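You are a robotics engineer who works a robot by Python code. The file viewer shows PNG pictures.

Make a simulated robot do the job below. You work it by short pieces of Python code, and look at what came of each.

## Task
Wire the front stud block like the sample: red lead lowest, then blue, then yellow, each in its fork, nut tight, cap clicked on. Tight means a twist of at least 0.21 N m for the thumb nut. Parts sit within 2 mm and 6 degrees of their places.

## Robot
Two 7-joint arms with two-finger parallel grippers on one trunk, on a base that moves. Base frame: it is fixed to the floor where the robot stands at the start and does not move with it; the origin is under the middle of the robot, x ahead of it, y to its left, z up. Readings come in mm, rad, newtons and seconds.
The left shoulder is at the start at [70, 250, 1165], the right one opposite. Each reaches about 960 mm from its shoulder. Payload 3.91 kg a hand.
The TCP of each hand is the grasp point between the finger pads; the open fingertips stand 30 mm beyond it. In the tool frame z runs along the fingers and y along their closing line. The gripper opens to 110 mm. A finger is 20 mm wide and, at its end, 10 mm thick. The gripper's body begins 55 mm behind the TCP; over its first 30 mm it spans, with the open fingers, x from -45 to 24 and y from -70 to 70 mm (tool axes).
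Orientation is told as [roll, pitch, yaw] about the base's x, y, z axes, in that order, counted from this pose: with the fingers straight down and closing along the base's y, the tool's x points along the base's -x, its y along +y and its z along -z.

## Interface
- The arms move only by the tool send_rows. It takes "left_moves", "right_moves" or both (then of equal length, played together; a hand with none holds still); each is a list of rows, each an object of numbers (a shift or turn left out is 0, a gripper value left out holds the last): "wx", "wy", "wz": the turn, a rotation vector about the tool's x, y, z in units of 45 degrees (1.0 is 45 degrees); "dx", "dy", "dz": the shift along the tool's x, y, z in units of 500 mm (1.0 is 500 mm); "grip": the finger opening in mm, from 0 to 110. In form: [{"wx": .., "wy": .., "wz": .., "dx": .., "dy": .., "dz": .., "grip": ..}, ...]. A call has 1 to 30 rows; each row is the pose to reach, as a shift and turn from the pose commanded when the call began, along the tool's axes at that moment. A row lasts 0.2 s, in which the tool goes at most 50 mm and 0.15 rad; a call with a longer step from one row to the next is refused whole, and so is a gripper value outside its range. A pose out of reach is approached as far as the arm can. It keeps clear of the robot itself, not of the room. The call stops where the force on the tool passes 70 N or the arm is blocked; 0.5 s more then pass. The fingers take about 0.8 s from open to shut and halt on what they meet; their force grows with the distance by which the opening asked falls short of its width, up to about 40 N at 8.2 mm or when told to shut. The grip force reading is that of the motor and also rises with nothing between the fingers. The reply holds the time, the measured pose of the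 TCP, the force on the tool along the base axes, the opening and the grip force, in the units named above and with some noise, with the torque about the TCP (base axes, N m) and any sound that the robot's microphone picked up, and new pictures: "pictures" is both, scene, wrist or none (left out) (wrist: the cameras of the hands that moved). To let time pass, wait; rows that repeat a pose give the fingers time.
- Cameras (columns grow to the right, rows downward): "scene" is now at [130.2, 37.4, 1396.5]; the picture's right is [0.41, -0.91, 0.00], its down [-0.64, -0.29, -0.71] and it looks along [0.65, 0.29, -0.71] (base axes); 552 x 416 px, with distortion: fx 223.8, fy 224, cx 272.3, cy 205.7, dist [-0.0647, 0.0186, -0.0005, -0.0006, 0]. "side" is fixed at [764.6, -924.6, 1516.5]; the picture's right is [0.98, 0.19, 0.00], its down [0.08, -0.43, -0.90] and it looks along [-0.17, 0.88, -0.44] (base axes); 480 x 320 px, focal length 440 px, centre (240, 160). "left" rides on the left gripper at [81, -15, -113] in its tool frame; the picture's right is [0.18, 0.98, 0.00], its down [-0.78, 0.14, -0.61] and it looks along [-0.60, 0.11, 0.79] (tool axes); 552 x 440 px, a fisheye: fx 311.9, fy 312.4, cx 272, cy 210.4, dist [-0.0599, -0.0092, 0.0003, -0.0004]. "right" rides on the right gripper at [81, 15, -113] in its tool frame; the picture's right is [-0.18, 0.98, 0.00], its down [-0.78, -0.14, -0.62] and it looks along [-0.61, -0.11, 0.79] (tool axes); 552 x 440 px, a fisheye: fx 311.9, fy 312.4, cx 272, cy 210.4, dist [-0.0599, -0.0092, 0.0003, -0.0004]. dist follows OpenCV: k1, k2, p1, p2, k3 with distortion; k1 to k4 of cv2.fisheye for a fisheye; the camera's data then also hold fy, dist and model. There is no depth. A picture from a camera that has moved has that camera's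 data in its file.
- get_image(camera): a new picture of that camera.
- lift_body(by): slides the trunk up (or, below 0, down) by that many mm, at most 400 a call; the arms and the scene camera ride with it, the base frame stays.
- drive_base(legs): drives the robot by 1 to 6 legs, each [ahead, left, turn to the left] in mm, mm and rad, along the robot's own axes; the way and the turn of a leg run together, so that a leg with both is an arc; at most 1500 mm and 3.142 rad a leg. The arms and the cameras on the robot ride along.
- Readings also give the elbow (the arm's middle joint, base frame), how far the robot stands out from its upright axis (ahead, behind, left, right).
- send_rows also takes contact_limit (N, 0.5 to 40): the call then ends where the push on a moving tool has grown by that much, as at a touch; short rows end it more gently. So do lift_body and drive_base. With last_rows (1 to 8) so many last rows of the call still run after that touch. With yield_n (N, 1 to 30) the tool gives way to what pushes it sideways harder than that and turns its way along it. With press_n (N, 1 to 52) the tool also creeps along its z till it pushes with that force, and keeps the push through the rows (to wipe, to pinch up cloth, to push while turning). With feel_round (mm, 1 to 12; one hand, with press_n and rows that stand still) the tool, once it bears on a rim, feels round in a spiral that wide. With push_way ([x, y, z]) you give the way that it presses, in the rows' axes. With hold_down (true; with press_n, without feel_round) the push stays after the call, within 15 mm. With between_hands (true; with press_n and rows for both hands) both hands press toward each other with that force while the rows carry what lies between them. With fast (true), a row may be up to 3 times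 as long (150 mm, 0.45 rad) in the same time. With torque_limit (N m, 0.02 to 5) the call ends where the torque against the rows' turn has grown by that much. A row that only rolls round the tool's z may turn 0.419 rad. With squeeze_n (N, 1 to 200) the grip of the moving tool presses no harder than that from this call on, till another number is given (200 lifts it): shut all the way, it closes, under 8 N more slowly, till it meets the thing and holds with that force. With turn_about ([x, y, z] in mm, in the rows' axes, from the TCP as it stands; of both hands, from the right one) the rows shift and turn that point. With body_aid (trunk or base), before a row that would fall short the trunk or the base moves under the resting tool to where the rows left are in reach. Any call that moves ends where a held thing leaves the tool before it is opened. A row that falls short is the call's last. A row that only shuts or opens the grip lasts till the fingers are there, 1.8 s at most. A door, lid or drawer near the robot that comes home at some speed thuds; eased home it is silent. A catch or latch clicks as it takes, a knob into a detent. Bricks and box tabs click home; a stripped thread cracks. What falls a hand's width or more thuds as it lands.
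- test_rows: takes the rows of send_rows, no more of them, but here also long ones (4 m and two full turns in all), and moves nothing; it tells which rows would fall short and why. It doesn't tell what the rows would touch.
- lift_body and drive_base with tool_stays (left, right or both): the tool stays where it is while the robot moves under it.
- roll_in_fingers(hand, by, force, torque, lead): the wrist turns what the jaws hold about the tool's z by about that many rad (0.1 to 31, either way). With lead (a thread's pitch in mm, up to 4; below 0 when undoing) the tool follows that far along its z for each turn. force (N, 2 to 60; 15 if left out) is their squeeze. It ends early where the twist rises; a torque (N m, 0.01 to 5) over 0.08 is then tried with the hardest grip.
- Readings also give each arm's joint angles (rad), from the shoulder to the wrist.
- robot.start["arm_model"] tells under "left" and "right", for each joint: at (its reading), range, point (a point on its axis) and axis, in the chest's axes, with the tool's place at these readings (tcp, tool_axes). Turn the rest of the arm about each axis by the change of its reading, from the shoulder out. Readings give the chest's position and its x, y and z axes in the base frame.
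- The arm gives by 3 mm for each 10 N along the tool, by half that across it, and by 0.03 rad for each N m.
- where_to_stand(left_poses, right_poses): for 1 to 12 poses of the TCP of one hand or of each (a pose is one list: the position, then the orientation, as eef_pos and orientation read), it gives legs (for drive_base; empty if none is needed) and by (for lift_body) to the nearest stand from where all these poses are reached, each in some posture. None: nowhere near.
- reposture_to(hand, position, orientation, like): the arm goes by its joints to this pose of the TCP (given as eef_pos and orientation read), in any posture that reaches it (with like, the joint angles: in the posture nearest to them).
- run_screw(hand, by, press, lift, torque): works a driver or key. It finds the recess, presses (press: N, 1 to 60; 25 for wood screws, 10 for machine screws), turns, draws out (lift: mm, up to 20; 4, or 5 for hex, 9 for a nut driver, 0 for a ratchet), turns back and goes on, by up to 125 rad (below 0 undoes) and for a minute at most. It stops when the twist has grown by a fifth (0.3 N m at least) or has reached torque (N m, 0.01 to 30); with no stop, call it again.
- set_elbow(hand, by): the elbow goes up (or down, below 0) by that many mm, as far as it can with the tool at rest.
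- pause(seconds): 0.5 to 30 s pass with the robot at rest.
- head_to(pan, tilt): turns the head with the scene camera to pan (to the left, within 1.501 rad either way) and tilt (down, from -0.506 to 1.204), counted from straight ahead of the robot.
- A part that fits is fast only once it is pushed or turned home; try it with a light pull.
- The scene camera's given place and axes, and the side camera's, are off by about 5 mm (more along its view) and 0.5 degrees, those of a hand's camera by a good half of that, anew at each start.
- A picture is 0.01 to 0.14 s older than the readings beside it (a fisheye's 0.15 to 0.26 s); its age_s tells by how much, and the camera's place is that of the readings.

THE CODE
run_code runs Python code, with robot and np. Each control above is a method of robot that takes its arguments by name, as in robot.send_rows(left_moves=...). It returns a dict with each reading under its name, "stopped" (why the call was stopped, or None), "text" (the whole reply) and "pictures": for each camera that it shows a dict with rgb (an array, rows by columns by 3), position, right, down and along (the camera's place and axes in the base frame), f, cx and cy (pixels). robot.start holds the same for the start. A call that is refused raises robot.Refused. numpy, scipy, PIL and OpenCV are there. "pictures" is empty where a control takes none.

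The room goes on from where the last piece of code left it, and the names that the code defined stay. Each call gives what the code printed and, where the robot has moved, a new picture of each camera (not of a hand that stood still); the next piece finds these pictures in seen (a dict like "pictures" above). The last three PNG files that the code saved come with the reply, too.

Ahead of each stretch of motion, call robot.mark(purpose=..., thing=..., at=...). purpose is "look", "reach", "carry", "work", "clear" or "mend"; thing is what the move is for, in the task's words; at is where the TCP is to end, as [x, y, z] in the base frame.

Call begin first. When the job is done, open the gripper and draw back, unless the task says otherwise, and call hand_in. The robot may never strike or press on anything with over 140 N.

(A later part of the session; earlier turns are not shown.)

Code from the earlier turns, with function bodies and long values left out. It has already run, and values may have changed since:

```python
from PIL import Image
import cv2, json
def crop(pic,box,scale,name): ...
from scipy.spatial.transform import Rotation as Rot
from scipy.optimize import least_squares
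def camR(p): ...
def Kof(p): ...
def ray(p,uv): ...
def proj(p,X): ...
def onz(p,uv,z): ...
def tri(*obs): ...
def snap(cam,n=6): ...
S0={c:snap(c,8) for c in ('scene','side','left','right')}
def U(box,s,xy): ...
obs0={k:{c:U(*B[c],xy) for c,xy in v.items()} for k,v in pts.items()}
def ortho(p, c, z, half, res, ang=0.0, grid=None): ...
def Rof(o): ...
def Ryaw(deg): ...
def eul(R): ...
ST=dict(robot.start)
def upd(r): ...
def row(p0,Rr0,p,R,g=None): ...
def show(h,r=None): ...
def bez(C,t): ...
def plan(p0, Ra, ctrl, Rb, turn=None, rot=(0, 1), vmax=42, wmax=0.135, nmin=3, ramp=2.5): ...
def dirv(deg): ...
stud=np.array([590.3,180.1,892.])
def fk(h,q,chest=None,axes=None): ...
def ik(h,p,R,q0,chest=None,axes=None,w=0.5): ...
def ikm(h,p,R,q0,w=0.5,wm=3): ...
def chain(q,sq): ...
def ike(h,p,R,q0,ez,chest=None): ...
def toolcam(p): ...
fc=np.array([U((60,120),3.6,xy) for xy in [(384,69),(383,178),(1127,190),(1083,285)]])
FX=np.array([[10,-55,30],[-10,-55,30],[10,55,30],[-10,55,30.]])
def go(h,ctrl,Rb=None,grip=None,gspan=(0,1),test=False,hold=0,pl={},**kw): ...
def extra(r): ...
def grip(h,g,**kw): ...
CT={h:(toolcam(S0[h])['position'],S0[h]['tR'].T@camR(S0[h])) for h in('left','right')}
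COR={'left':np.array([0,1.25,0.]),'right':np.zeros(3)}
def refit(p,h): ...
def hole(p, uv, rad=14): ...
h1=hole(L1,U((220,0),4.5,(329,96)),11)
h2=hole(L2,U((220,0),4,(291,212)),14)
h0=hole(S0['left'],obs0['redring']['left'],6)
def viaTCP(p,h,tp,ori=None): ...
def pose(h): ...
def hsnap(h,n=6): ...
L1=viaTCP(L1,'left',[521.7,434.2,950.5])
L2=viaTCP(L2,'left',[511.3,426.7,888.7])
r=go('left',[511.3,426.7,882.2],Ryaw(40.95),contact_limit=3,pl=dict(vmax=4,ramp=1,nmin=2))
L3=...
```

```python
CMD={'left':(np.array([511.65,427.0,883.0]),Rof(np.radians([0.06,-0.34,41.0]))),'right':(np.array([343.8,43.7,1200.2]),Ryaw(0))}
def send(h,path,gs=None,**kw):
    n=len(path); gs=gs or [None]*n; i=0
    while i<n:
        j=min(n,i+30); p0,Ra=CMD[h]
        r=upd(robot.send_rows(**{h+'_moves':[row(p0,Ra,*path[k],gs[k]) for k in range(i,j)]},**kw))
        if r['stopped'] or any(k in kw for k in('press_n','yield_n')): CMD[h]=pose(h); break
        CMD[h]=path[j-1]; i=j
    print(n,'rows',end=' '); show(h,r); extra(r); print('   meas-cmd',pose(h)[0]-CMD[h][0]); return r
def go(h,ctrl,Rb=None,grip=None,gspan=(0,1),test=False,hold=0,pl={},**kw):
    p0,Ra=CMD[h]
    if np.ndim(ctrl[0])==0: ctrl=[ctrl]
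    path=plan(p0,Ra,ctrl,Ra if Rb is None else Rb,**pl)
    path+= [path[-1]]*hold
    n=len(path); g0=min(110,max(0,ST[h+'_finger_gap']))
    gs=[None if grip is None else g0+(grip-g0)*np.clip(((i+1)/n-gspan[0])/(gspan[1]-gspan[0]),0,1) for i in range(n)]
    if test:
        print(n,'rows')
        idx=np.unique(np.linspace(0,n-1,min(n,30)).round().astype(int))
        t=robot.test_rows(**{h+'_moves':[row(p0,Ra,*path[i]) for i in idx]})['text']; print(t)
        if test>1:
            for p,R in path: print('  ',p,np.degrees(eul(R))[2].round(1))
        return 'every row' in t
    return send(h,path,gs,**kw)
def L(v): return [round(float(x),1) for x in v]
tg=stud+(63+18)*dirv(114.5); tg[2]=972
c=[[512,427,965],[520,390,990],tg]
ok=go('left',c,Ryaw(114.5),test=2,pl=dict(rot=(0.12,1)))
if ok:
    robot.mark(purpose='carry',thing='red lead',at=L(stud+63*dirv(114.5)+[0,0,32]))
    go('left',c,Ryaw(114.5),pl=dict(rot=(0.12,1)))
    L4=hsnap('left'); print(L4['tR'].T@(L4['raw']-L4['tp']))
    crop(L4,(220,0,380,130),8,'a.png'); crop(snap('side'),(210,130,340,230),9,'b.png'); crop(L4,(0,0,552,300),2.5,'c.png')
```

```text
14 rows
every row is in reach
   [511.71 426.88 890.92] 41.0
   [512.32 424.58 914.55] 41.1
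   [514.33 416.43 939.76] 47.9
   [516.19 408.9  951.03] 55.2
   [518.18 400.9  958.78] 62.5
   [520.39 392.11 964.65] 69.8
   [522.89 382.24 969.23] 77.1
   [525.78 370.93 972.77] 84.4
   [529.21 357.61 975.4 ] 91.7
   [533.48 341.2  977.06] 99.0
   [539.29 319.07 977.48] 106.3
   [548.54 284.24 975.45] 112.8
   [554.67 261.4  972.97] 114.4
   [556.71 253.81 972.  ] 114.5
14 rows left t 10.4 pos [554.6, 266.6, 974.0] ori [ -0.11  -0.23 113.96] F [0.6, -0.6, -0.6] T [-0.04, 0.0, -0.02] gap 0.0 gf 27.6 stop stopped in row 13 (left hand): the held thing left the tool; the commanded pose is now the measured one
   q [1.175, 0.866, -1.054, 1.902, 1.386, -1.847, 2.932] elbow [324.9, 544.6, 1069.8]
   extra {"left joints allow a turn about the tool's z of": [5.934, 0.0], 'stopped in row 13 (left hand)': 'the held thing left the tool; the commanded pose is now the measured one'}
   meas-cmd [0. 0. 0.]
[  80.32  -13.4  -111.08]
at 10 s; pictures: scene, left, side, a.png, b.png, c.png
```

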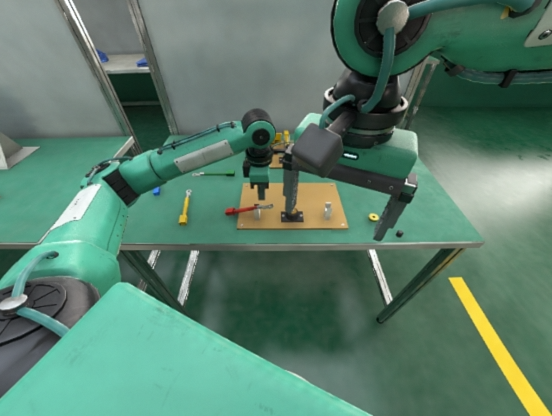

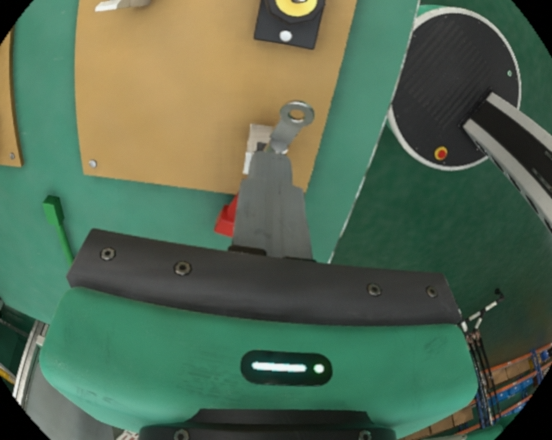

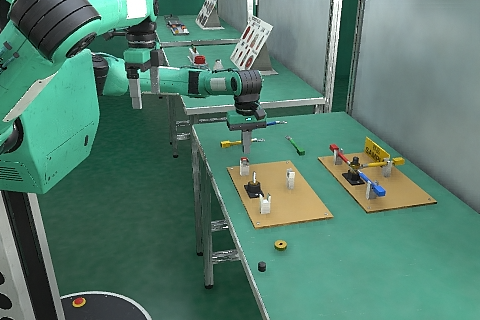

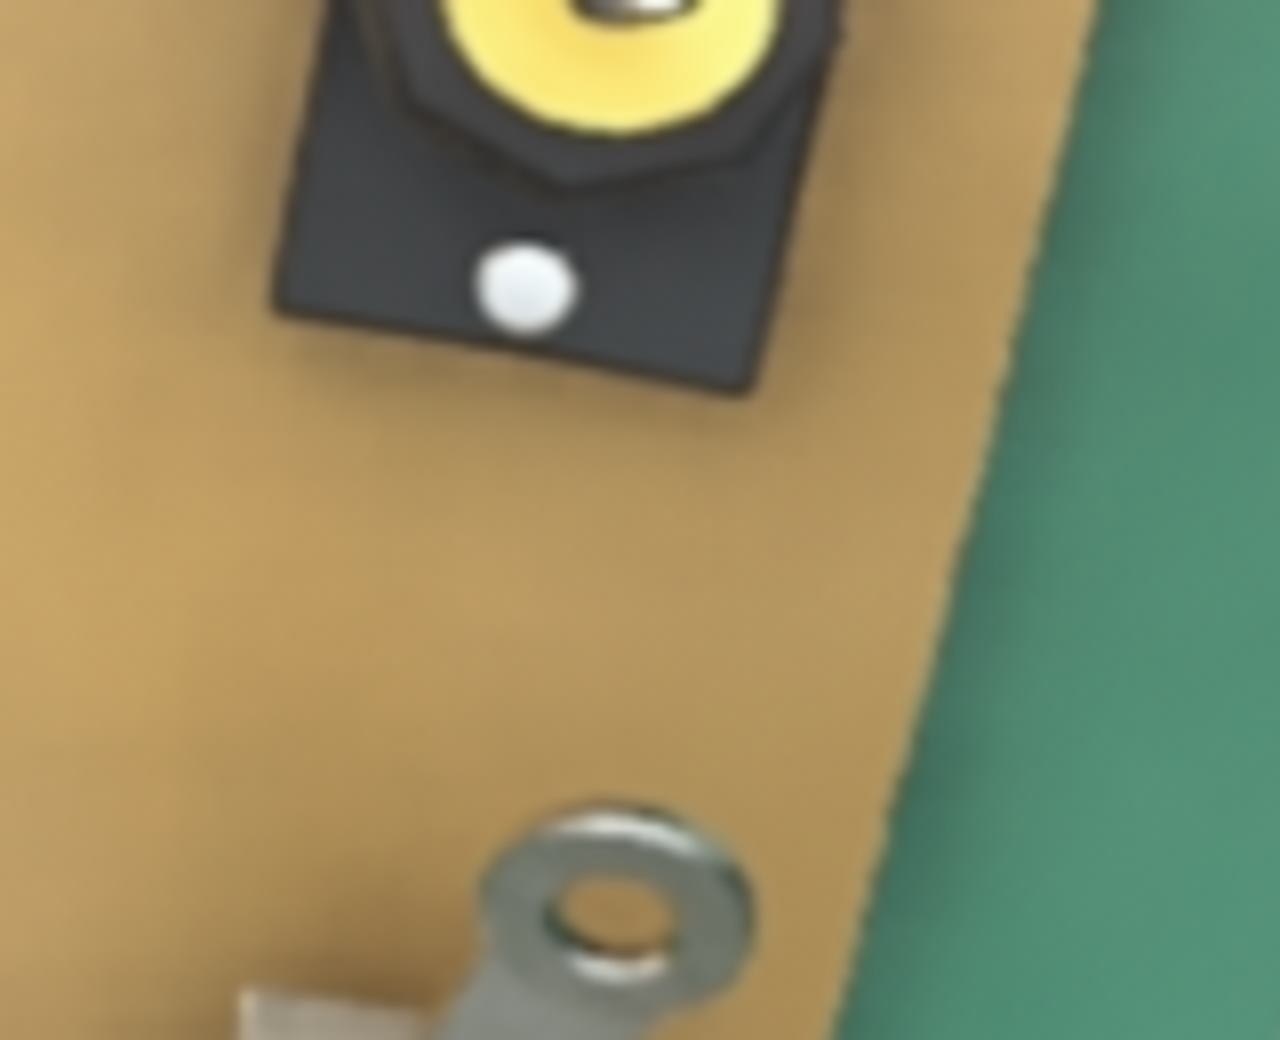

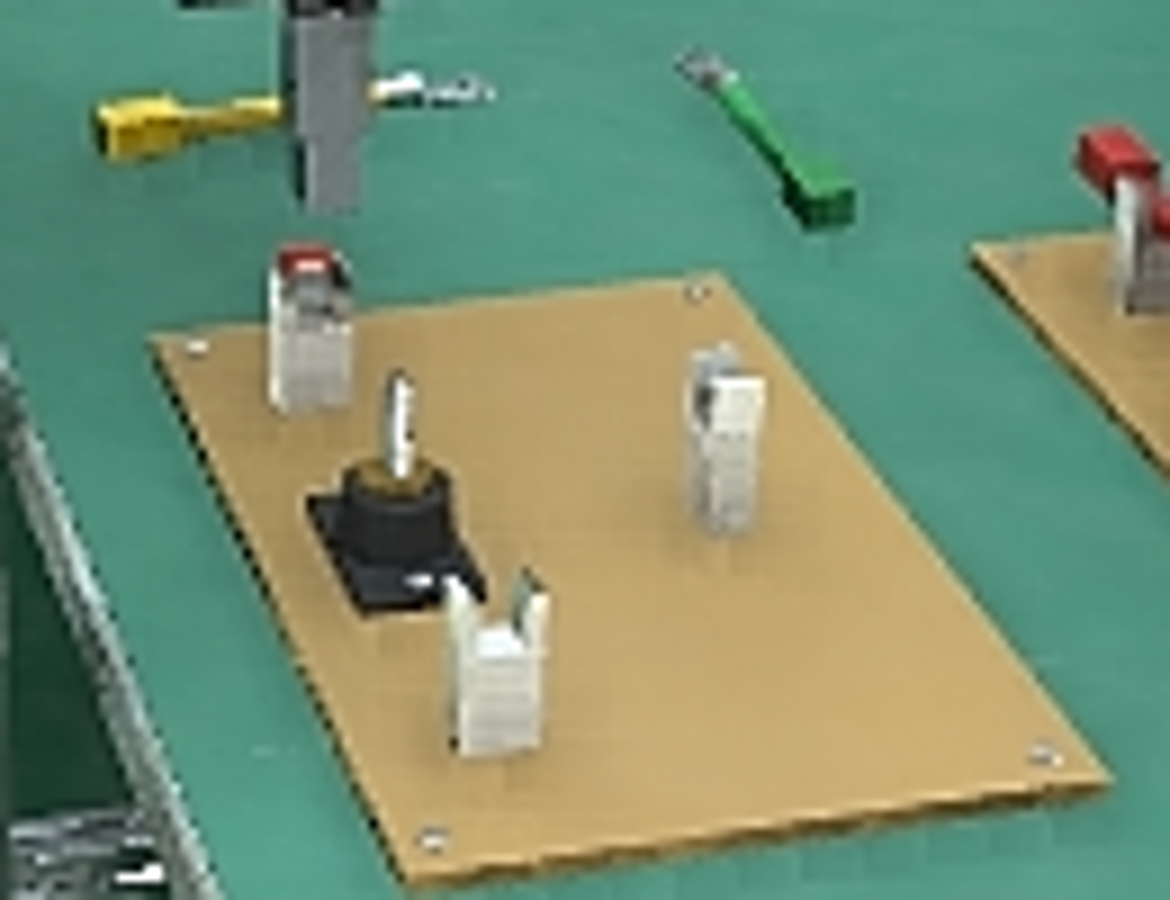

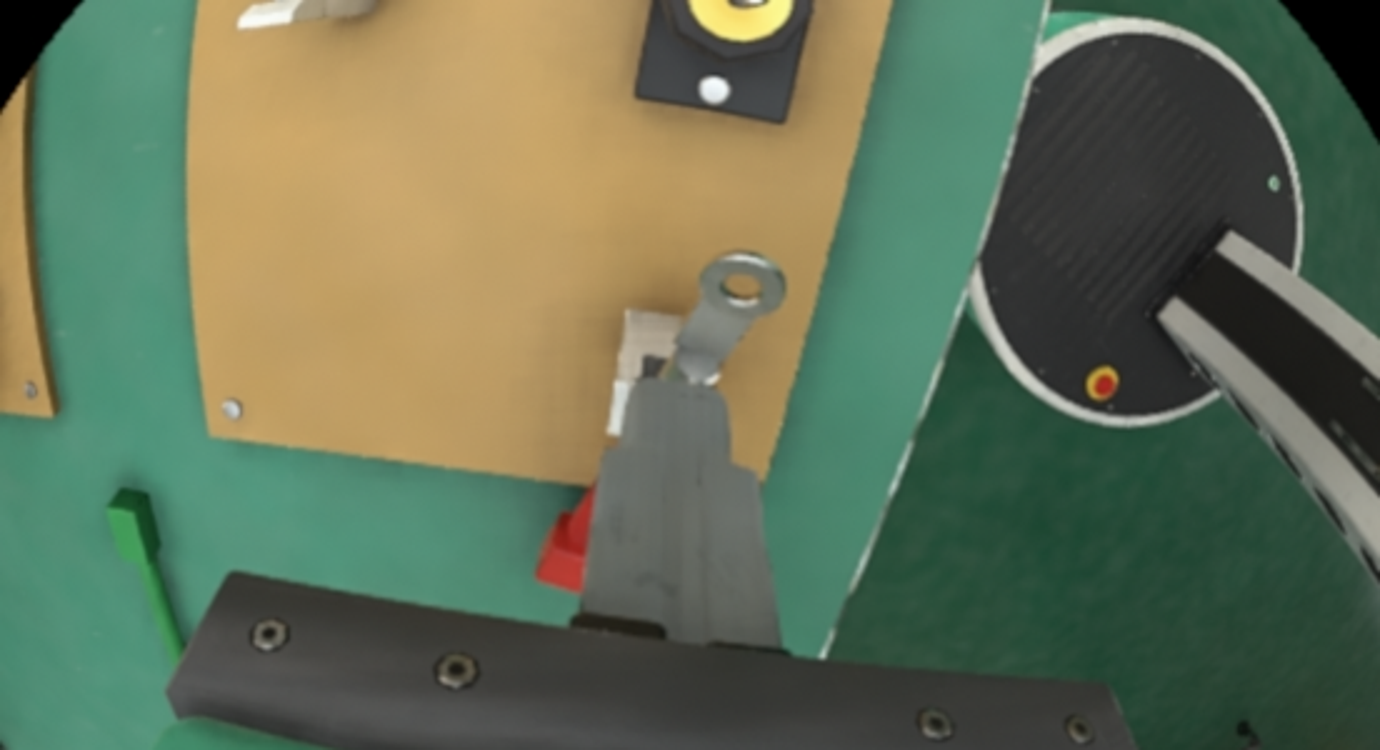

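```python
R4=hsnap('right'); SC4=snap('scene'); SD4=snap('side'); L4b=hsnap('left')
print(np.abs(L4b['rgb']-L4['rgb']).mean())
crop(R4,(370,110,510,210),10,'a.png'); crop(SC4,(215,185,295,235),16,'b.png'); crop(L4,(200,85,330,250),7,'c.png')
print(ST['text'])
```

```text
1.4536558977455716
time_s: 10.4
left_eef_pos: [554.6, 266.6, 974.0]
left_orientation: [-0.002, -0.004, 1.989]
left_wrist_force: [0.6, -0.6, -0.6]
left_ft_torque: [-0.04, 0.0, -0.02]
left_finger_gap: 0.0
left_grasp_force: 27.6
left_joint angles: [1.175, 0.866, -1.054, 1.902, 1.386, -1.847, 2.932]
left_elbow: [324.9, 544.6, 1069.8]
right_eef_pos: [343.9, 45.7, 1200.9]
right_orientation: [-0.001, 0.002, 0.001]
right_wrist_force: [-0.1, -0.7, 0.3]
right_ft_torque: [0.01, 0.0, 0.0]
right_finger_gap: 110.1
right_grasp_force: 0.1
right_joint angles: [2.279, 0.236, -1.58, 1.974, -0.873, 1.457, -1.449]
right_elbow: [370.3, -322.2, 1421.7]
left joints allow a turn about the tool's z of: [5.934, 0.0]
trunk travel left (down, up): [-601.0, 339.0]
robot x, y, heading: [2.1, 1.5, -0.004]
stands out: [624.0, 290.0, 629.0, 382.0]
chest position: [4.2, 1.2, 1165.1]
chest axes: [[1.0, 0.0001, -0.0033], [-0.0001, 1.0, -0.0015], [0.0033, 0.0015, 1.0]]
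head pan, tilt: [0.428, 0.78]
stopped in row 13 (left hand): the held thing left the tool; the commanded pose is now the measured one
at 10 s; pictures: a.png, b.png, c.png
```

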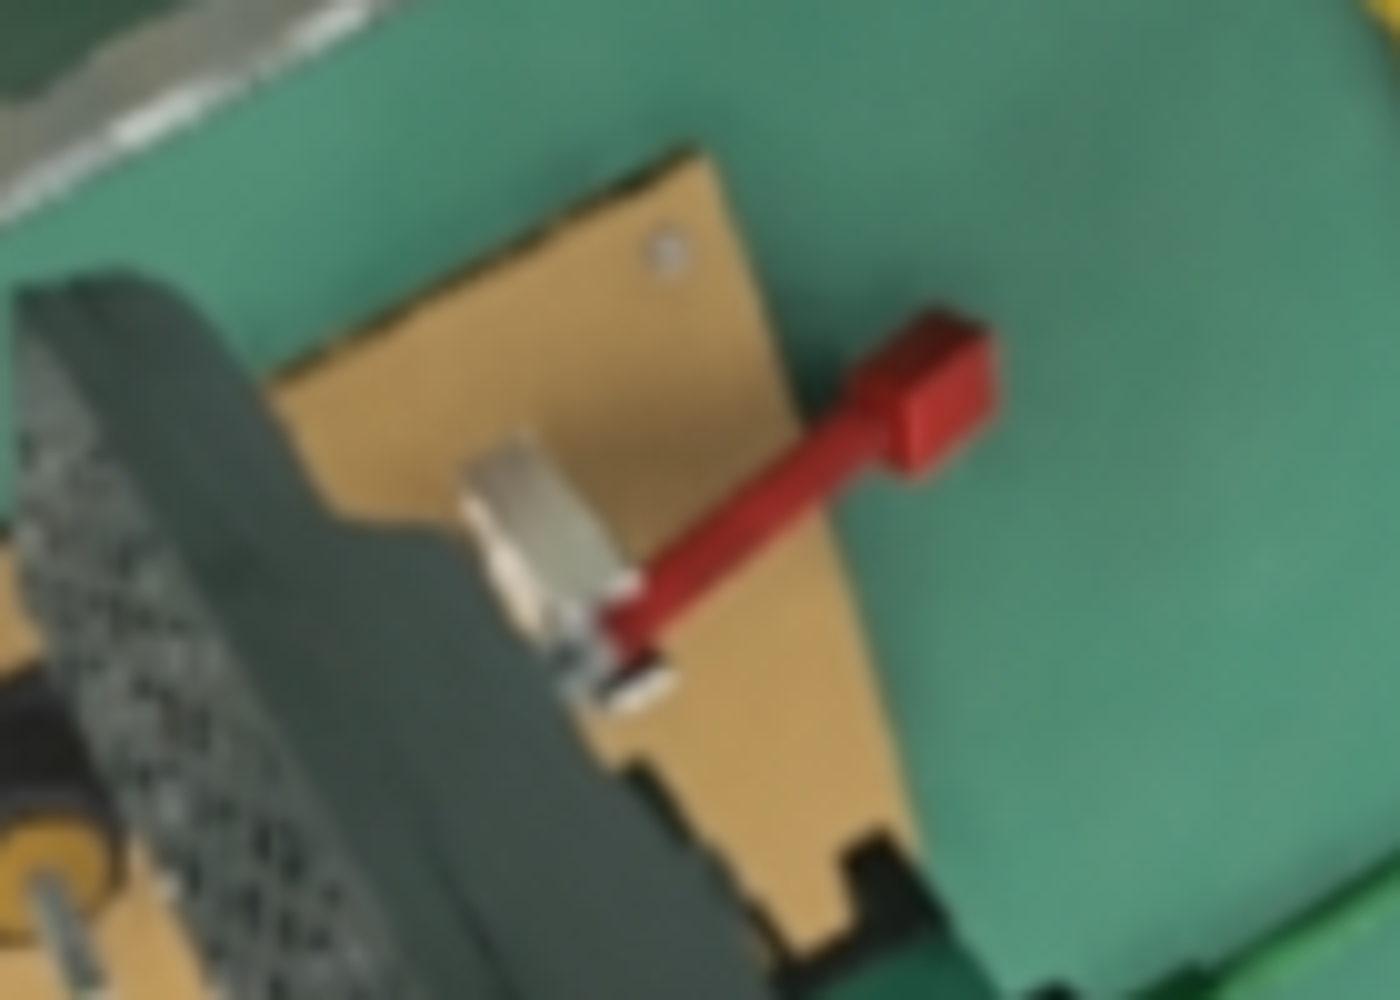

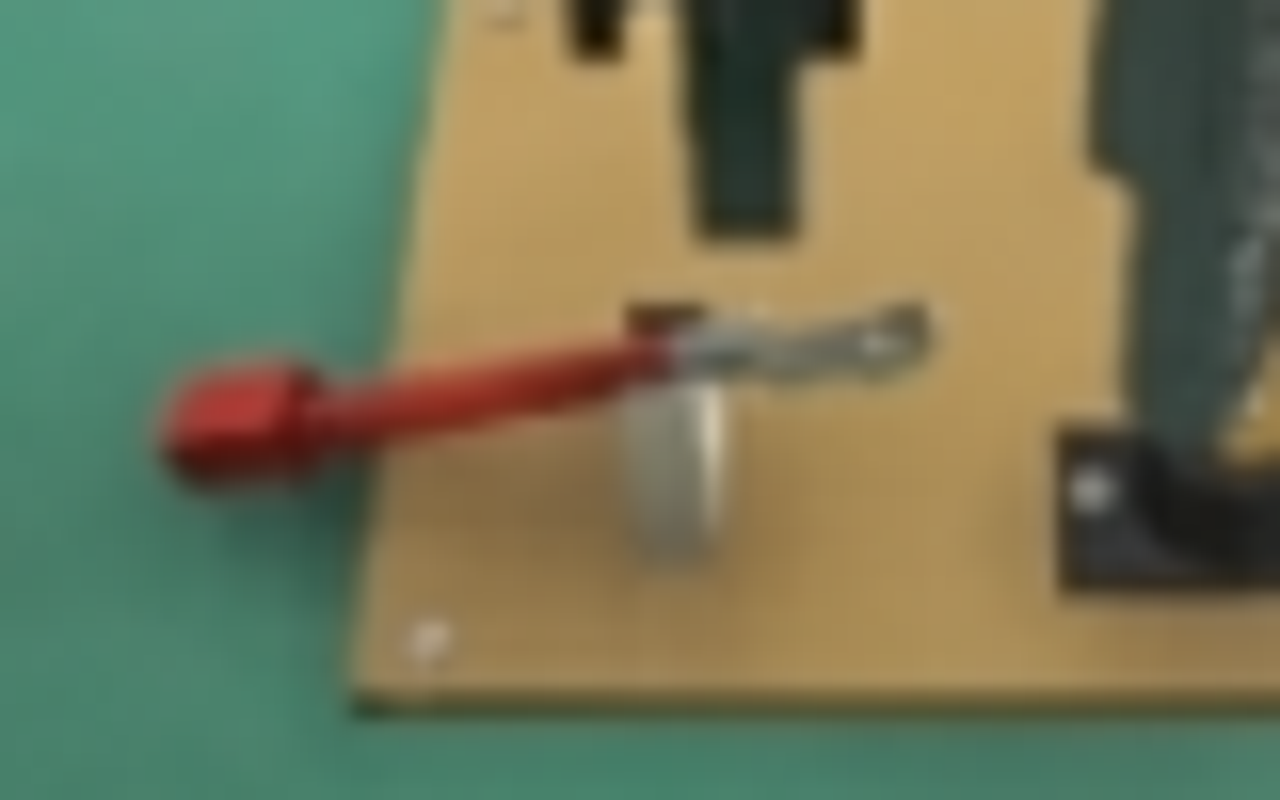

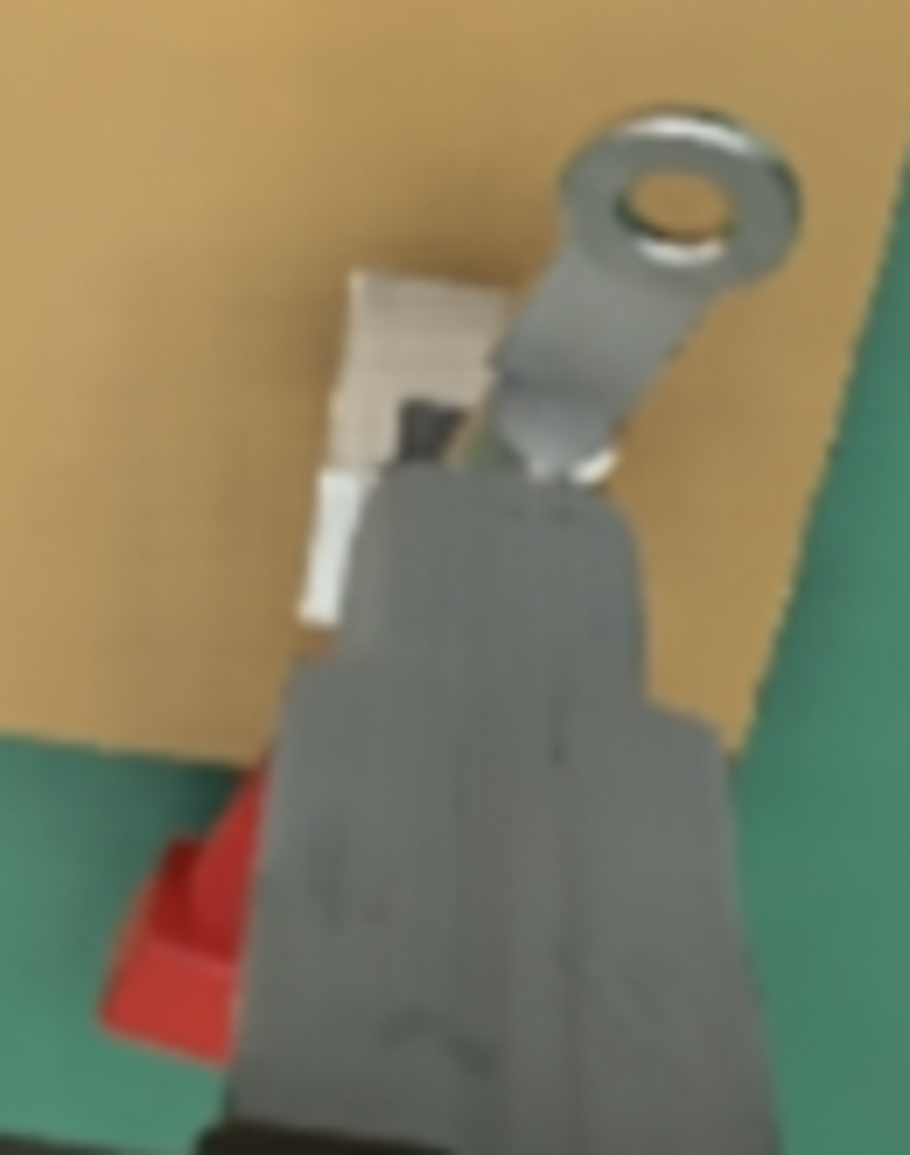

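```python
def tiles(items,name,half=12,s=12,cols=5):
    ims=[]
    for lab,p,uv in items:
        c=np.array(uv,float); n=2*half*s
        gx,gy=np.meshgrid(c[0]+(np.arange(n)+.5)/s-half,c[1]+(np.arange(n)+.5)/s-half)
        im=np.clip(cv2.remap(np.asarray(p['rgb'],np.float32),gx.astype(np.float32),gy.astype(np.float32),cv2.INTER_CUBIC),0,255).astype(np.uint8)
        cv2.drawMarker(im,(n//2,n//2),(255,0,255),cv2.MARKER_CROSS,12,1); cv2.putText(im,lab,(4,16),0,0.55,(0,255,255),2); cv2.rectangle(im,(0,0),(n-1,n-1),(0,0,0),1); ims.append(im)
    while len(ims)%cols: ims.append(np.zeros_like(ims[0]))
    Image.fromarray(np.vstack([np.hstack(ims[i:i+cols]) for i in range(0,len(ims),cols)])).save(name)
def blob(p,uv,rad,fn):
    g=fn(np.asarray(p['rgb'],float)); c=np.array(uv,float); yy,xx=np.mgrid[:g.shape[0],:g.shape[1]]
    for i in range(4):
        d=np.hypot(xx-c[0],yy-c[1]); bg=np.median(g[(d>rad)&(d<rad+1.5)]); w=np.clip(g-bg,0,None)*(d<=rad); w=np.clip(w,0.2*w.max(),0.6*w.max())-0.2*w.max()
        c=np.array([(w*xx).sum(),(w*yy).sum()])/w.sum()
    return c
scr=lambda a:(a[...,2]+5)/(a[...,0]+5)
V={'sc0':S0['scene'],'sd0':S0['side'],'L0':viaTCP(S0['left'],'left',robot.start['left_eef_pos']),'R0':viaTCP(S0['right'],'right',robot.start['right_eef_pos']),'L1':L1,'L2':L2,'L3':L3,'L4':L4,'R4':R4}
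nm={'scene':'sc0','side':'sd0','left':'L0','right':'R0'}
OBS={}
for k in ('FL','FR','BL','BR','redring','yelring','grnring','nut','studtop'):
    OBS[k]={nm[c]:np.array(uv) for c,uv in obs0[k].items()}
OBS['redring'].update(L0=h0[0],L1=h1[0],L2=h2[0]); OBS['yelring']['L1']=np.array(U((220,0),4.5,(492,1153)))
OBS['BL']['L4']=np.array(U((0,0),2.5,(232,410))); OBS['FL']['R4']=np.array(U((370,110),10,(666,250)))
OBS['sFL']={'L4':np.array(U((0,0),2.5,(30,390))),'sc0':np.array(U((140,120),5,(546,225))),'sd0':np.array(U((310,125),10,(130,334)))}
OBS['bL']={'L4':np.array(U((220,0),8,(526,288))),'L0':np.array(U((0,80),3.3,(322,319))),'sc0':np.array(U((140,120),5,(717,478)))}
OBS['bR']={'R0':np.array(U((180,80),4,(708,470))),'sc0':np.array(U((140,120),5,(806,478)))}
for k in ('FL','FR','BL','BR','sFL'):
    for v in OBS[k]: OBS[k][v]=blob(V[v],OBS[k][v],6 if v=='L4' else 4 if v[0] in 'LR' else 2.5,scr)
for i,(a,b) in enumerate([((956,536),(967,709)),((873,692),(863,868)),((841,458),(851,618)),((759,611),(751,777))]):
    OBS['yb%d'%i]={'L1':np.array(U((220,0),4.5,a)),'L2':np.array(U((220,0),4,b))}
tiles([(k+' '+v,V[v],uv) for k in OBS for v,uv in OBS[k].items()],'a.png',half=9,s=9,cols=9)
```

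```text
at 10 s; pictures: a.png
```

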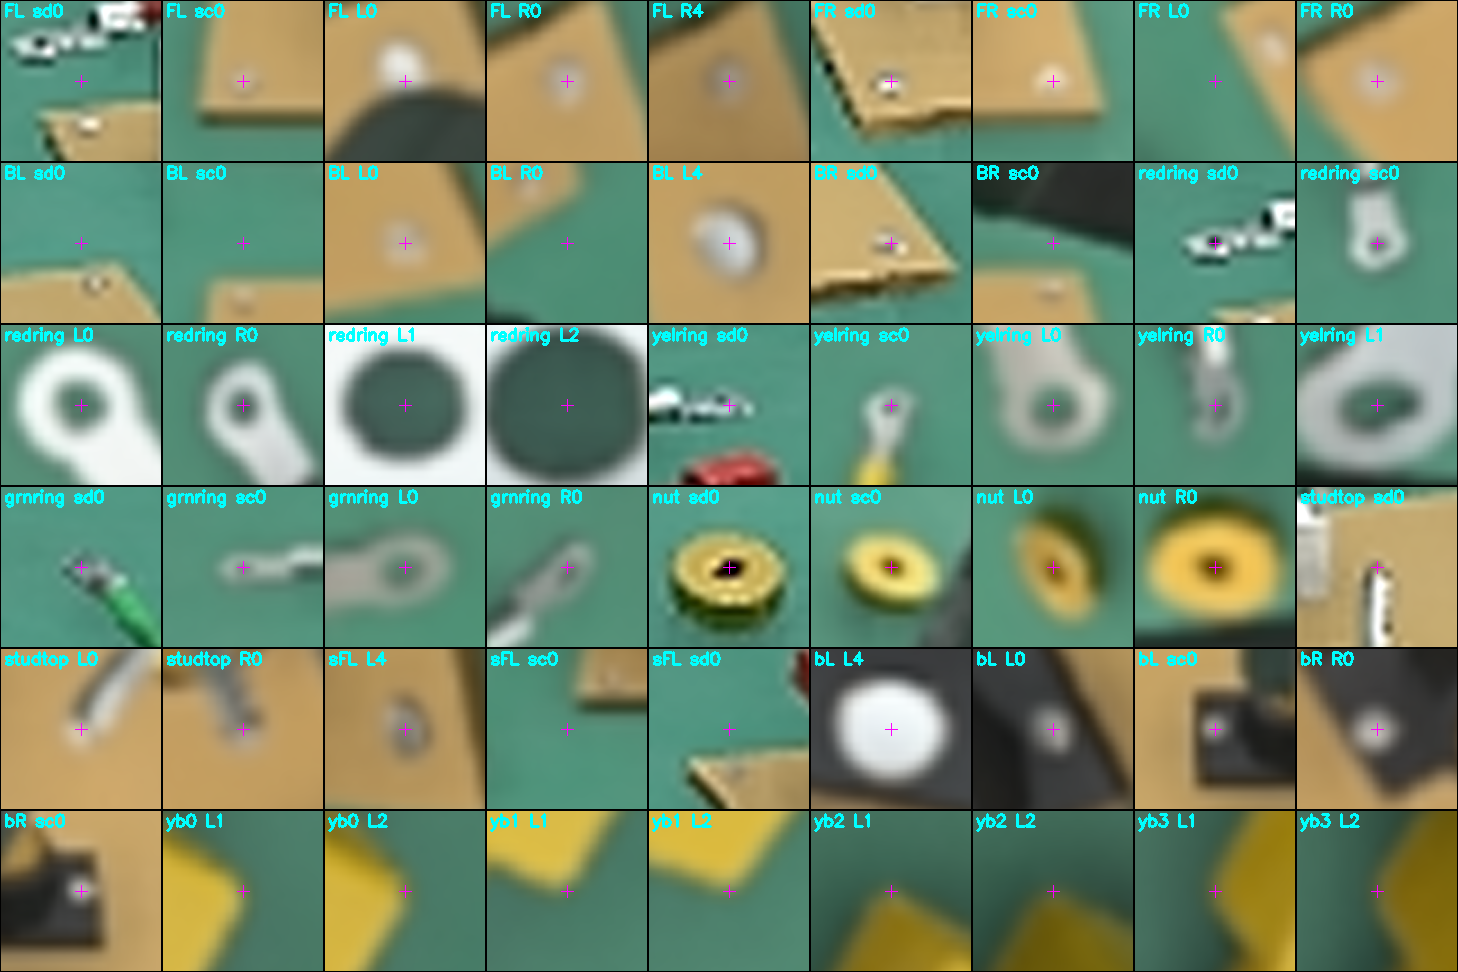

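```python
for k in ('FL','FR','BL','BR'):
    for c,uv in obs0[k].items():
        if np.linalg.norm(OBS[k][nm[c]]-uv)>0.8: OBS[k][nm[c]]=np.array(uv)
OBS['sFL'].update({'sc0':np.array(U((140,120),5,(546,225))),'sd0':np.array(U((310,125),10,(130,334)))})
OBS['FL']['L2']=blob(L2,(141,2),9,scr)*[1,0]+[0,1.0]
del OBS['FL']['L2']
HE={h:np.zeros(6) for h in('left','right','scene','side')}
FING={'left':fc,'right':np.array([(172.5,172.5),(183,198),(370.8,138.6),(371.3,168.5)])}
FX_={'left':FX*[0.93,1,1],'right':FX*[0.93,1,1]}
def kind(v): return {'L':'left','R':'right'}.get(v[0]) or ('scene' if v[:2]=='sc' else 'side')
def cal(p,k,e=None,d=None):
    e=HE[k] if e is None else e; q=dict(p)
    if k in('left','right'):
        tp,tR=p['tp'],p['tR']
        if d is not None: tp=tp+d[:3]; tR=Rot.from_rotvec(d[3:]/1000).as_matrix()@tR
        q['position']=tp+tR@(CT[k][0]+e[:3]); M=tR@Rot.from_rotvec(e[3:]/1000).as_matrix()@CT[k][1]
    else:
        if 'p0' not in p: p['p0']=p['position'].copy(); p['M0']=camR(p); q=dict(p)
        q['position']=p['p0']+e[:3]; M=Rot.from_rotvec(e[3:]/1000).as_matrix()@p['M0']
    q['right'],q['down'],q['along']=M.T; return q
def tcam(h,e=None,p=None):
    q=dict(S0[h] if p is None else p); q['tp']=np.zeros(3); q['tR']=np.eye(3); return cal(q,h,e)
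SAMEZ=[('FL','FR','BL','BR','sFL'),('redring','yelring'),('bL','bR'),('yb0','yb1'),('yb2','yb3')]
def bundle(verbose=True):
    global PT,DV
    ks=list(OBS); hv=[v for v in V if v[0] in 'LR']; cams=list(HE)
    X0=np.array([tri(*[(V[v],uv) for v,uv in OBS[k].items()])[0] if k not in globals().get('PT',{}) else PT[k] for k in ks])
    def unpack(x): return dict(zip(cams,x[:24].reshape(4,6))),dict(zip(hv,x[24:24+6*len(hv)].reshape(-1,6))),dict(zip(ks,x[24+6*len(hv):].reshape(-1,3)))
    def f(x,rep=False):
        E,D,X=unpack(x); res=[]
        for v in V:
            kk=[k for k in ks if v in OBS[k]]
            if not kk: continue
            e=proj(cal(V[v],kind(v),E[kind(v)],D.get(v)),np.array([X[k] for k in kk]))-np.array([OBS[k][v] for k in kk])
            if rep: print(v,{k:round(float(np.hypot(*a)),1) for k,a in zip(kk,e)},D.get(v,''))
            res.append(e.ravel()/0.4)
        for c in cams: res.append(E[c]/(np.array([2.5]*3+[5]*3) if c in('left','right') else np.array([7]*3+[9]*3)))
        for v in hv: res.append(D[v]/np.array([.3]*3+[1.]*3))
        for h in('left','right'):
            e=proj(tcam(h,E[h]),FX_[h])-FING[h]; res.append(e.ravel()/1.0)
            if rep: print(h,'fingers',e.ravel())
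        for g in SAMEZ:
            z=np.array([X[k][2] for k in g if k in X]); res.append((z-z.mean())/0.3)
        return np.concatenate(res)
    s=least_squares(f,np.r_[np.concatenate([HE[c] for c in cams]),np.zeros(6*len(hv)),X0.ravel()],loss='soft_l1',f_scale=2,max_nfev=25)
    E,DV,PT=unpack(s.x); HE.update(E)
    if verbose:
        f(s.x,True)
        for c in cams: print(c,HE[c])
        for k in ks: print(k,PT[k])
import time; t=time.time(); bundle(); print(time.time()-t)
tiles([(h,S0[h],uv) for h in FING for uv in FING[h]],'a.png',cols=4)
```

```text
sc0 {'FL': 0.2, 'FR': 0.3, 'BL': 0.1, 'BR': 0.3, 'redring': 0.0, 'yelring': 0.2, 'grnring': 0.4, 'nut': 0.1, 'sFL': 0.3, 'bL': 0.5, 'bR': 0.1} 
sd0 {'FL': 0.3, 'FR': 0.1, 'BL': 0.2, 'BR': 0.2, 'redring': 0.3, 'yelring': 0.1, 'grnring': 0.4, 'nut': 0.1, 'studtop': 0.6, 'sFL': 0.2} 
L0 {'FL': 0.3, 'FR': 0.3, 'BL': 0.2, 'redring': 0.2, 'yelring': 0.1, 'grnring': 0.1, 'nut': 0.2, 'studtop': 0.3, 'bL': 0.1} [-0.04  0.03 -0.04  0.27  0.24 -0.24]
R0 {'FL': 0.2, 'FR': 0.2, 'BL': 0.2, 'redring': 0.3, 'yelring': 0.4, 'grnring': 0.2, 'nut': 0.1, 'studtop': 0.5, 'bR': 0.1} [ 0.13  0.18  0.11  0.7  -0.63 -0.05]
L1 {'redring': 0.5, 'yelring': 0.2, 'yb0': 0.4, 'yb1': 0.5, 'yb2': 0.3, 'yb3': 0.1} [ 0.52  0.28 -0.16  0.1  -0.53 -0.75]
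L2 {'redring': 0.4, 'yb0': 0.3, 'yb1': 0.4, 'yb2': 0.3, 'yb3': 0.1} [-0.71 -0.36  0.12  0.03  0.26  1.18]
L4 {'BL': 0.1, 'sFL': 0.1, 'bL': 0.1} [ 0.06 -0.08  0.03 -0.01 -0.18 -0.01]
R4 {'FL': 0.4} [-0.06 -0.07 -0.07 -0.48  0.36  0.07]
left fingers [ 0.41  0.37  0.36  0.61 -1.19 -0.18  0.02  0.54]
right fingers [-0.51 -0.94 -0.33 -0.11 -0.18  0.33 -0.07  0.08]
left [-0.45  1.1   1.31 -0.28 -0.95 -2.96]
right [ 4.06 -1.71 -0.64 -4.38 -4.73  3.96]
scene [-1.75  0.67  4.26 -1.82 12.   -1.63]
side [-3.87 -5.99 -1.17 -1.7  -3.35 -0.97]
FL [498.14 313.85 858.99]
FR [629.92  22.58 858.97]
BL [672.34 392.5  859.08]
BR [804.63 101.6  859.  ]
redring [464.16 385.96 852.79]
yelring [561.51 576.91 852.77]
grnring [650.57 622.79 853.91]
nut [697.27 -62.44 864.35]
studtop [592.85 181.04 923.7 ]
sFL [788.43 445.47 859.02]
bL [581.12 209.07 866.29]
bR [604.97 155.12 866.29]
yb0 [418.6  499.95 860.16]
yb1 [445.66 518.03 860.16]
yb2 [428.35 483.46 846.21]
yb3 [455.52 500.35 846.18]
1.316089153289795
at 10 s; pictures: a.png
```

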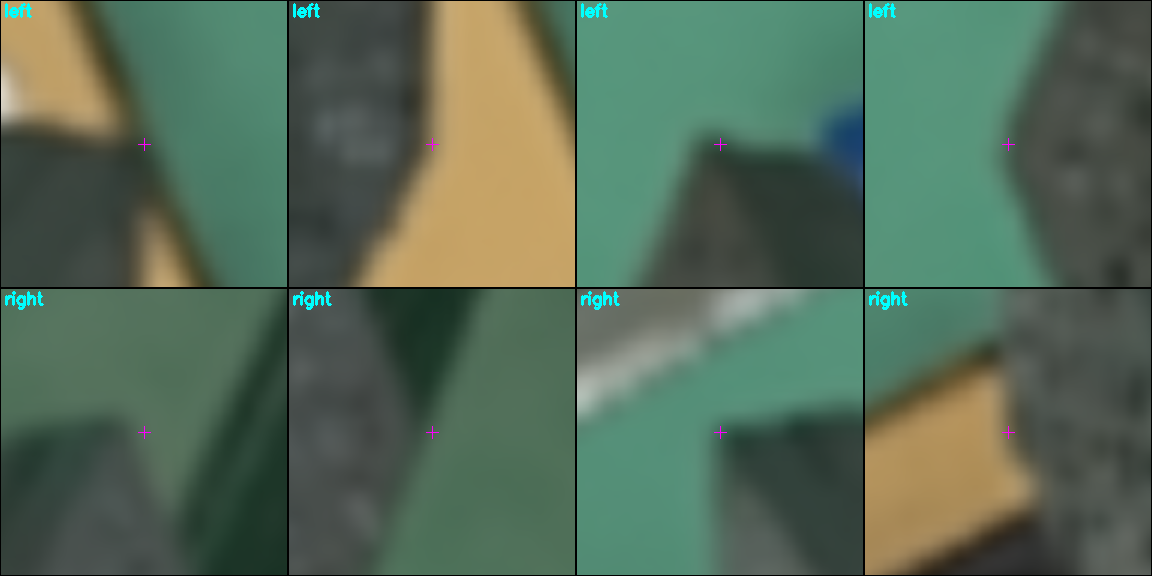

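```python
FING['right']=np.array([(170.6,171.0),(182.3,198),(370.5,138.0),(371.3,168.8)])
FING['left']=fc+np.array([[0,-.3],[0,0],[-1.2,-.8],[-.3,0]])
import inspect
SIG=[0.7,1.0]
def bundle(verbose=True):
    global PT,DV
    ks=list(OBS); hv=[v for v in V if v[0] in 'LR']; cams=list(HE)
    X0=np.array([tri(*[(V[v],uv) for v,uv in OBS[k].items()])[0] if k not in PT else PT[k] for k in ks])
    def unpack(x): return dict(zip(cams,x[:24].reshape(4,6))),dict(zip(hv,x[24:24+6*len(hv)].reshape(-1,6))),dict(zip(ks,x[24+6*len(hv):].reshape(-1,3)))
    def f(x,rep=False):
        E,D,X=unpack(x); res=[]
        for v in V:
            kk=[k for k in ks if v in OBS[k]]
            if not kk: continue
            e=proj(cal(V[v],kind(v),E[kind(v)],D.get(v)),np.array([X[k] for k in kk]))-np.array([OBS[k][v] for k in kk])
            if rep: print(v,{k:round(float(np.hypot(*a)),1) for k,a in zip(kk,e)},D.get(v,''))
            res.append(e.ravel()/0.35)
        for c in cams: res.append(E[c]/(np.array([2.]*3+[4]*3) if c in('left','right') else np.array([6]*3+[8]*3)))
        for v in hv: res.append(D[v]/np.array([SIG[0]]*3+[SIG[1]]*3))
        for h in('left','right'):
            e=proj(tcam(h,E[h]),FX_[h])-FING[h]; res.append(e.ravel()/0.8)
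            if rep: print(h,'fingers',e.ravel())
        for g in SAMEZ:
            z=np.array([X[k][2] for k in g if k in X]); res.append((z-z.mean())/0.3)
        res.append(np.array(CONS(X),float))
        return np.concatenate(res)
    s=least_squares(f,np.r_[np.concatenate([HE[c] for c in cams]),np.zeros(6*len(hv)),X0.ravel()],loss='soft_l1',f_scale=2,max_nfev=25)
    E,DV,PT=unpack(s.x); HE.update(E)
    if verbose:
        f(s.x,True)
        for c in cams: print(c,HE[c])
        print({k:L(PT[k]) for k in ks})
CONS=lambda X:[(X['redring'][2]-X['yb2'][2]-3)/1.5]
bundle()
def CV(v): return cal(V[v],kind(v),None,DV.get(v))
zt=PT['yb0'][2]; zb=PT['yb2'][2]; o=PT['redring']; Mx=np.array([dirv(41.1),dirv(131.1),[0,0,1]])
for xy,z in [((113,873),zt),((229,886),zt),((94,1010),zt),((198,1028),zt),((122,828),zb),((224,840),zb),((250,241),o[2]),((343,258),o[2]),((234,357),zb+7),((311,369),zb+7)]:
    print(Mx@(onz(CV('L1'),U((220,0),4.5,xy),z)-o))
```

```text
sc0 {'FL': 0.2, 'FR': 0.3, 'BL': 0.1, 'BR': 0.3, 'redring': 0.0, 'yelring': 0.1, 'grnring': 0.4, 'nut': 0.1, 'sFL': 0.3, 'bL': 0.4, 'bR': 0.1} 
sd0 {'FL': 0.3, 'FR': 0.1, 'BL': 0.2, 'BR': 0.2, 'redring': 0.3, 'yelring': 0.1, 'grnring': 0.3, 'nut': 0.1, 'studtop': 0.5, 'sFL': 0.2} 
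L0 {'FL': 0.3, 'FR': 0.2, 'BL': 0.2, 'redring': 0.2, 'yelring': 0.1, 'grnring': 0.2, 'nut': 0.3, 'studtop': 0.3, 'bL': 0.1} [-0.14  0.03 -0.18  0.12  0.15 -0.24]
R0 {'FL': 0.2, 'FR': 0.1, 'BL': 0.1, 'redring': 0.1, 'yelring': 0.4, 'grnring': 0.1, 'nut': 0.1, 'studtop': 0.5, 'bR': 0.1} [ 0.46  0.75  0.51  0.55 -0.46 -0.13]
L1 {'redring': 0.3, 'yelring': 0.2, 'yb0': 0.2, 'yb1': 0.4, 'yb2': 0.1, 'yb3': 0.1} [ 0.55  0.51 -0.96 -0.07 -0.14 -0.42]
L2 {'redring': 0.3, 'yb0': 0.2, 'yb1': 0.3, 'yb2': 0.1, 'yb3': 0.1} [-0.89 -0.77  0.82  0.08  0.1   0.8 ]
L4 {'BL': 0.1, 'sFL': 0.1, 'bL': 0.1} [ 0.21 -0.22 -0.04 -0.02 -0.1   0.12]
R4 {'FL': 0.2} [-0.19 -0.21 -0.21 -0.26  0.2   0.04]
left fingers [ 0.21  0.14  0.11  0.13 -0.31  0.19  0.01  0.16]
right fingers [ 0.23  0.09 -0.74 -0.39  0.01  0.41 -0.16 -0.51]
left [-0.98  1.11  0.92 -0.92  1.7  -3.95]
right [ 2.98 -1.34 -0.1  -3.36 -2.33  3.39]
scene [-1.62  0.35  2.91 -1.48 11.72 -0.53]
side [-3.8  -6.08 -0.52 -2.53 -3.89 -0.75]
{'FL': [498.0, 314.0, 857.9], 'FR': [630.0, 23.1, 857.9], 'BL': [672.3, 393.0, 858.0], 'BR': [804.9, 102.2, 858.0], 'redring': [464.1, 386.2, 851.6], 'yelring': [561.3, 577.6, 851.6], 'grnring': [650.6, 623.7, 852.3], 'nut': [697.4, -61.8, 863.3], 'studtop': [592.8, 181.5, 923.0], 'sFL': [788.7, 446.2, 858.0], 'bL': [581.0, 208.9, 865.2], 'bR': [605.2, 155.7, 865.2], 'yb0': [418.9, 498.5, 862.4], 'yb1': [445.6, 516.3, 862.4], 'yb2': [428.4, 482.3, 848.4], 'yb3': [455.4, 499.0, 848.3]}
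[133.64 -10.3   10.77]
[132.73   9.81  10.77]
[164.89  -9.74  10.77]
[165.66   9.98  10.77]
[133.39  -9.68  -3.25]
[132.64   8.85  -3.25]
[25.26 -6.99  0.  ]
[25.18  6.91  0.  ]
[43.15 -6.03  3.75]
[42.84  5.49  3.75]
at 10 s; pictures: none, as the robot has not moved
```

```python
V['sc4']=SC4; V['sd4']=SD4
b4=((200,85),7); br=((370,110),10); bs=((215,185),16)
LO=[('L4',U(*b4,(676,218)),[0,0,0],1),('L4',U(*b4,(99,1022)),[165,-10,11],1),('L4',U(*b4,(138,936)),[133,-10,11],.7),('L4',U(*b4,(177,838)),[133,-10,-3],1),('L4',U(*b4,(493,365)),[25.2,-7,0],.7),
('R4',U(*br,(898,398)),[133,10,11],.6),('R4',U(*br,(992,333)),[165,10,11],.6),('R4',U(*br,(1001,402)),[165,-10,11],.6),('R4',U(*br,(918,480)),[133,-10,11],.6),('R4',U(*br,(940,308)),[165,10,-3],.6),('R4',U(*br,(843,378)),[133,10,-3],.6),('R4',U(*br,(612,640)),[43,0,4],.4),
('sc4',U(*bs,(882,343)),[0,0,-1],1),('sc4',U(*bs,(675,352)),[43,0,4],.7),('sc4',U(*bs,(240,425)),[149,0,4],1),('sd4',U((210,130),9,(328,298)),[0,0,-1],.5)]
def leadR(e): return Rot.from_euler('xyz',e,degrees=True).as_matrix()
def f(x): return np.concatenate([w*(proj(CV(v),x[:3]+leadR(x[3:])@np.array(X,float))-uv) for v,uv,X,w in LO])
s=least_squares(f,[560,240,915,0,20,112]); print(s.x,s.fun.reshape(-1,2)); print(np.sqrt(np.diag(np.linalg.inv(s.jac.T@s.jac)))*0.5)
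LP=s.x
def leadwire():
    th=np.linspace(0,2*np.pi,33); W=[np.c_[r*np.cos(th),r*np.sin(th),0*th] for r in(4.5,9.7)]
    W+=[np.array([[7,-7,0],[25,-7,0],[25,7,0],[7,7,0]])]
    W+=[np.c_[0*th+x,6*np.cos(th),4+6*np.sin(th)] for x in(43,73,103,133)]
    W+=[np.array([[133,-10,z],[165,-10,z],[165,10,z],[133,10,z],[133,-10,z]]) for z in(-3,11)]
    return W
def overlay(p,box,s,wires,name,col=(0,255,255)):
    im=Image.fromarray(np.clip(p['rgb'],0,255).astype(np.uint8)).crop(box); im=np.array(im.resize((int(im.width*s),int(im.height*s)),Image.BICUBIC))
    for w in wires:
        uv=(proj(p,np.array(w,float).reshape(-1,3)).reshape(-1,2)+.5-np.array(box[:2]))*s
        if len(uv)==1: cv2.drawMarker(im,tuple(int(a) for a in uv[0]),(255,0,255),cv2.MARKER_CROSS,14,1)
        else: cv2.polylines(im,[np.round(uv*8).astype(np.int32)],False,col,1,cv2.LINE_AA,3)
    Image.fromarray(im).save(name)
Wl=[LP[:3]+w@leadR(LP[3:]).T for w in leadwire()]
overlay(CV('L4'),(200,85,330,250),6,Wl,'a.png'); overlay(CV('R4'),(370,110,510,210),8,Wl,'b.png'); overlay(CV('sc4'),(215,185,295,235),14,Wl,'c.png')
stud=(PT['bL']+PT['bR'])/2; print(stud)
d=PT['FL']-PT['FR']+PT['BL']-PT['BR']; BA=np.degrees(np.arctan2(d[1],d[0])); print(BA)
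Mb=np.array([dirv(BA),dirv(BA+90),[0,0,1]])
for xy,z in [((353,271),856.5),((508,290),856.5),((322,471),908),((301,618),908),((617,455),908),((401,401),888)]: print(Mb@(onz(CV('L4'),U(*b4,xy),z)-stud*[1,1,0]))
print(tri((CV('L4'),U(*b4,(301,618))),(CV('R4'),U(*br,(678,682)))))
```

```text
[554.39 239.91 922.12   2.91  24.9  101.22] [[ 0.41 -0.09]
 [-0.51 -0.08]
 [ 0.56 -0.2 ]
 [-0.26  0.3 ]
 [-0.73  0.02]
 [ 0.72 -0.38]
 [ 0.12 -0.69]
 [-0.44  0.42]
 [-0.47  0.04]
 [-0.05 -0.76]
 [ 0.64 -0.85]
 [-0.47  0.36]
 [ 0.48 -0.47]
 [ 0.34 -0.1 ]
 [ 0.29  0.04]
 [-0.79 -0.21]]
[0.33 0.32 0.94 1.85 0.25 0.2 ]
[593.1  182.3  865.18]
114.45157197166529
[104.31 -13.53 856.5 ]
[103.75   3.96 856.5 ]
[103.32 -13.26 908.  ]
[119.19 -13.18 908.  ]
[ 97.15  12.78 908.  ]
[104.65  -6.65 888.  ]
(array([555.63, 296.75, 907.59]), array([0.23, 0.23]))
at 10 s; pictures: a.png, b.png, c.png
```

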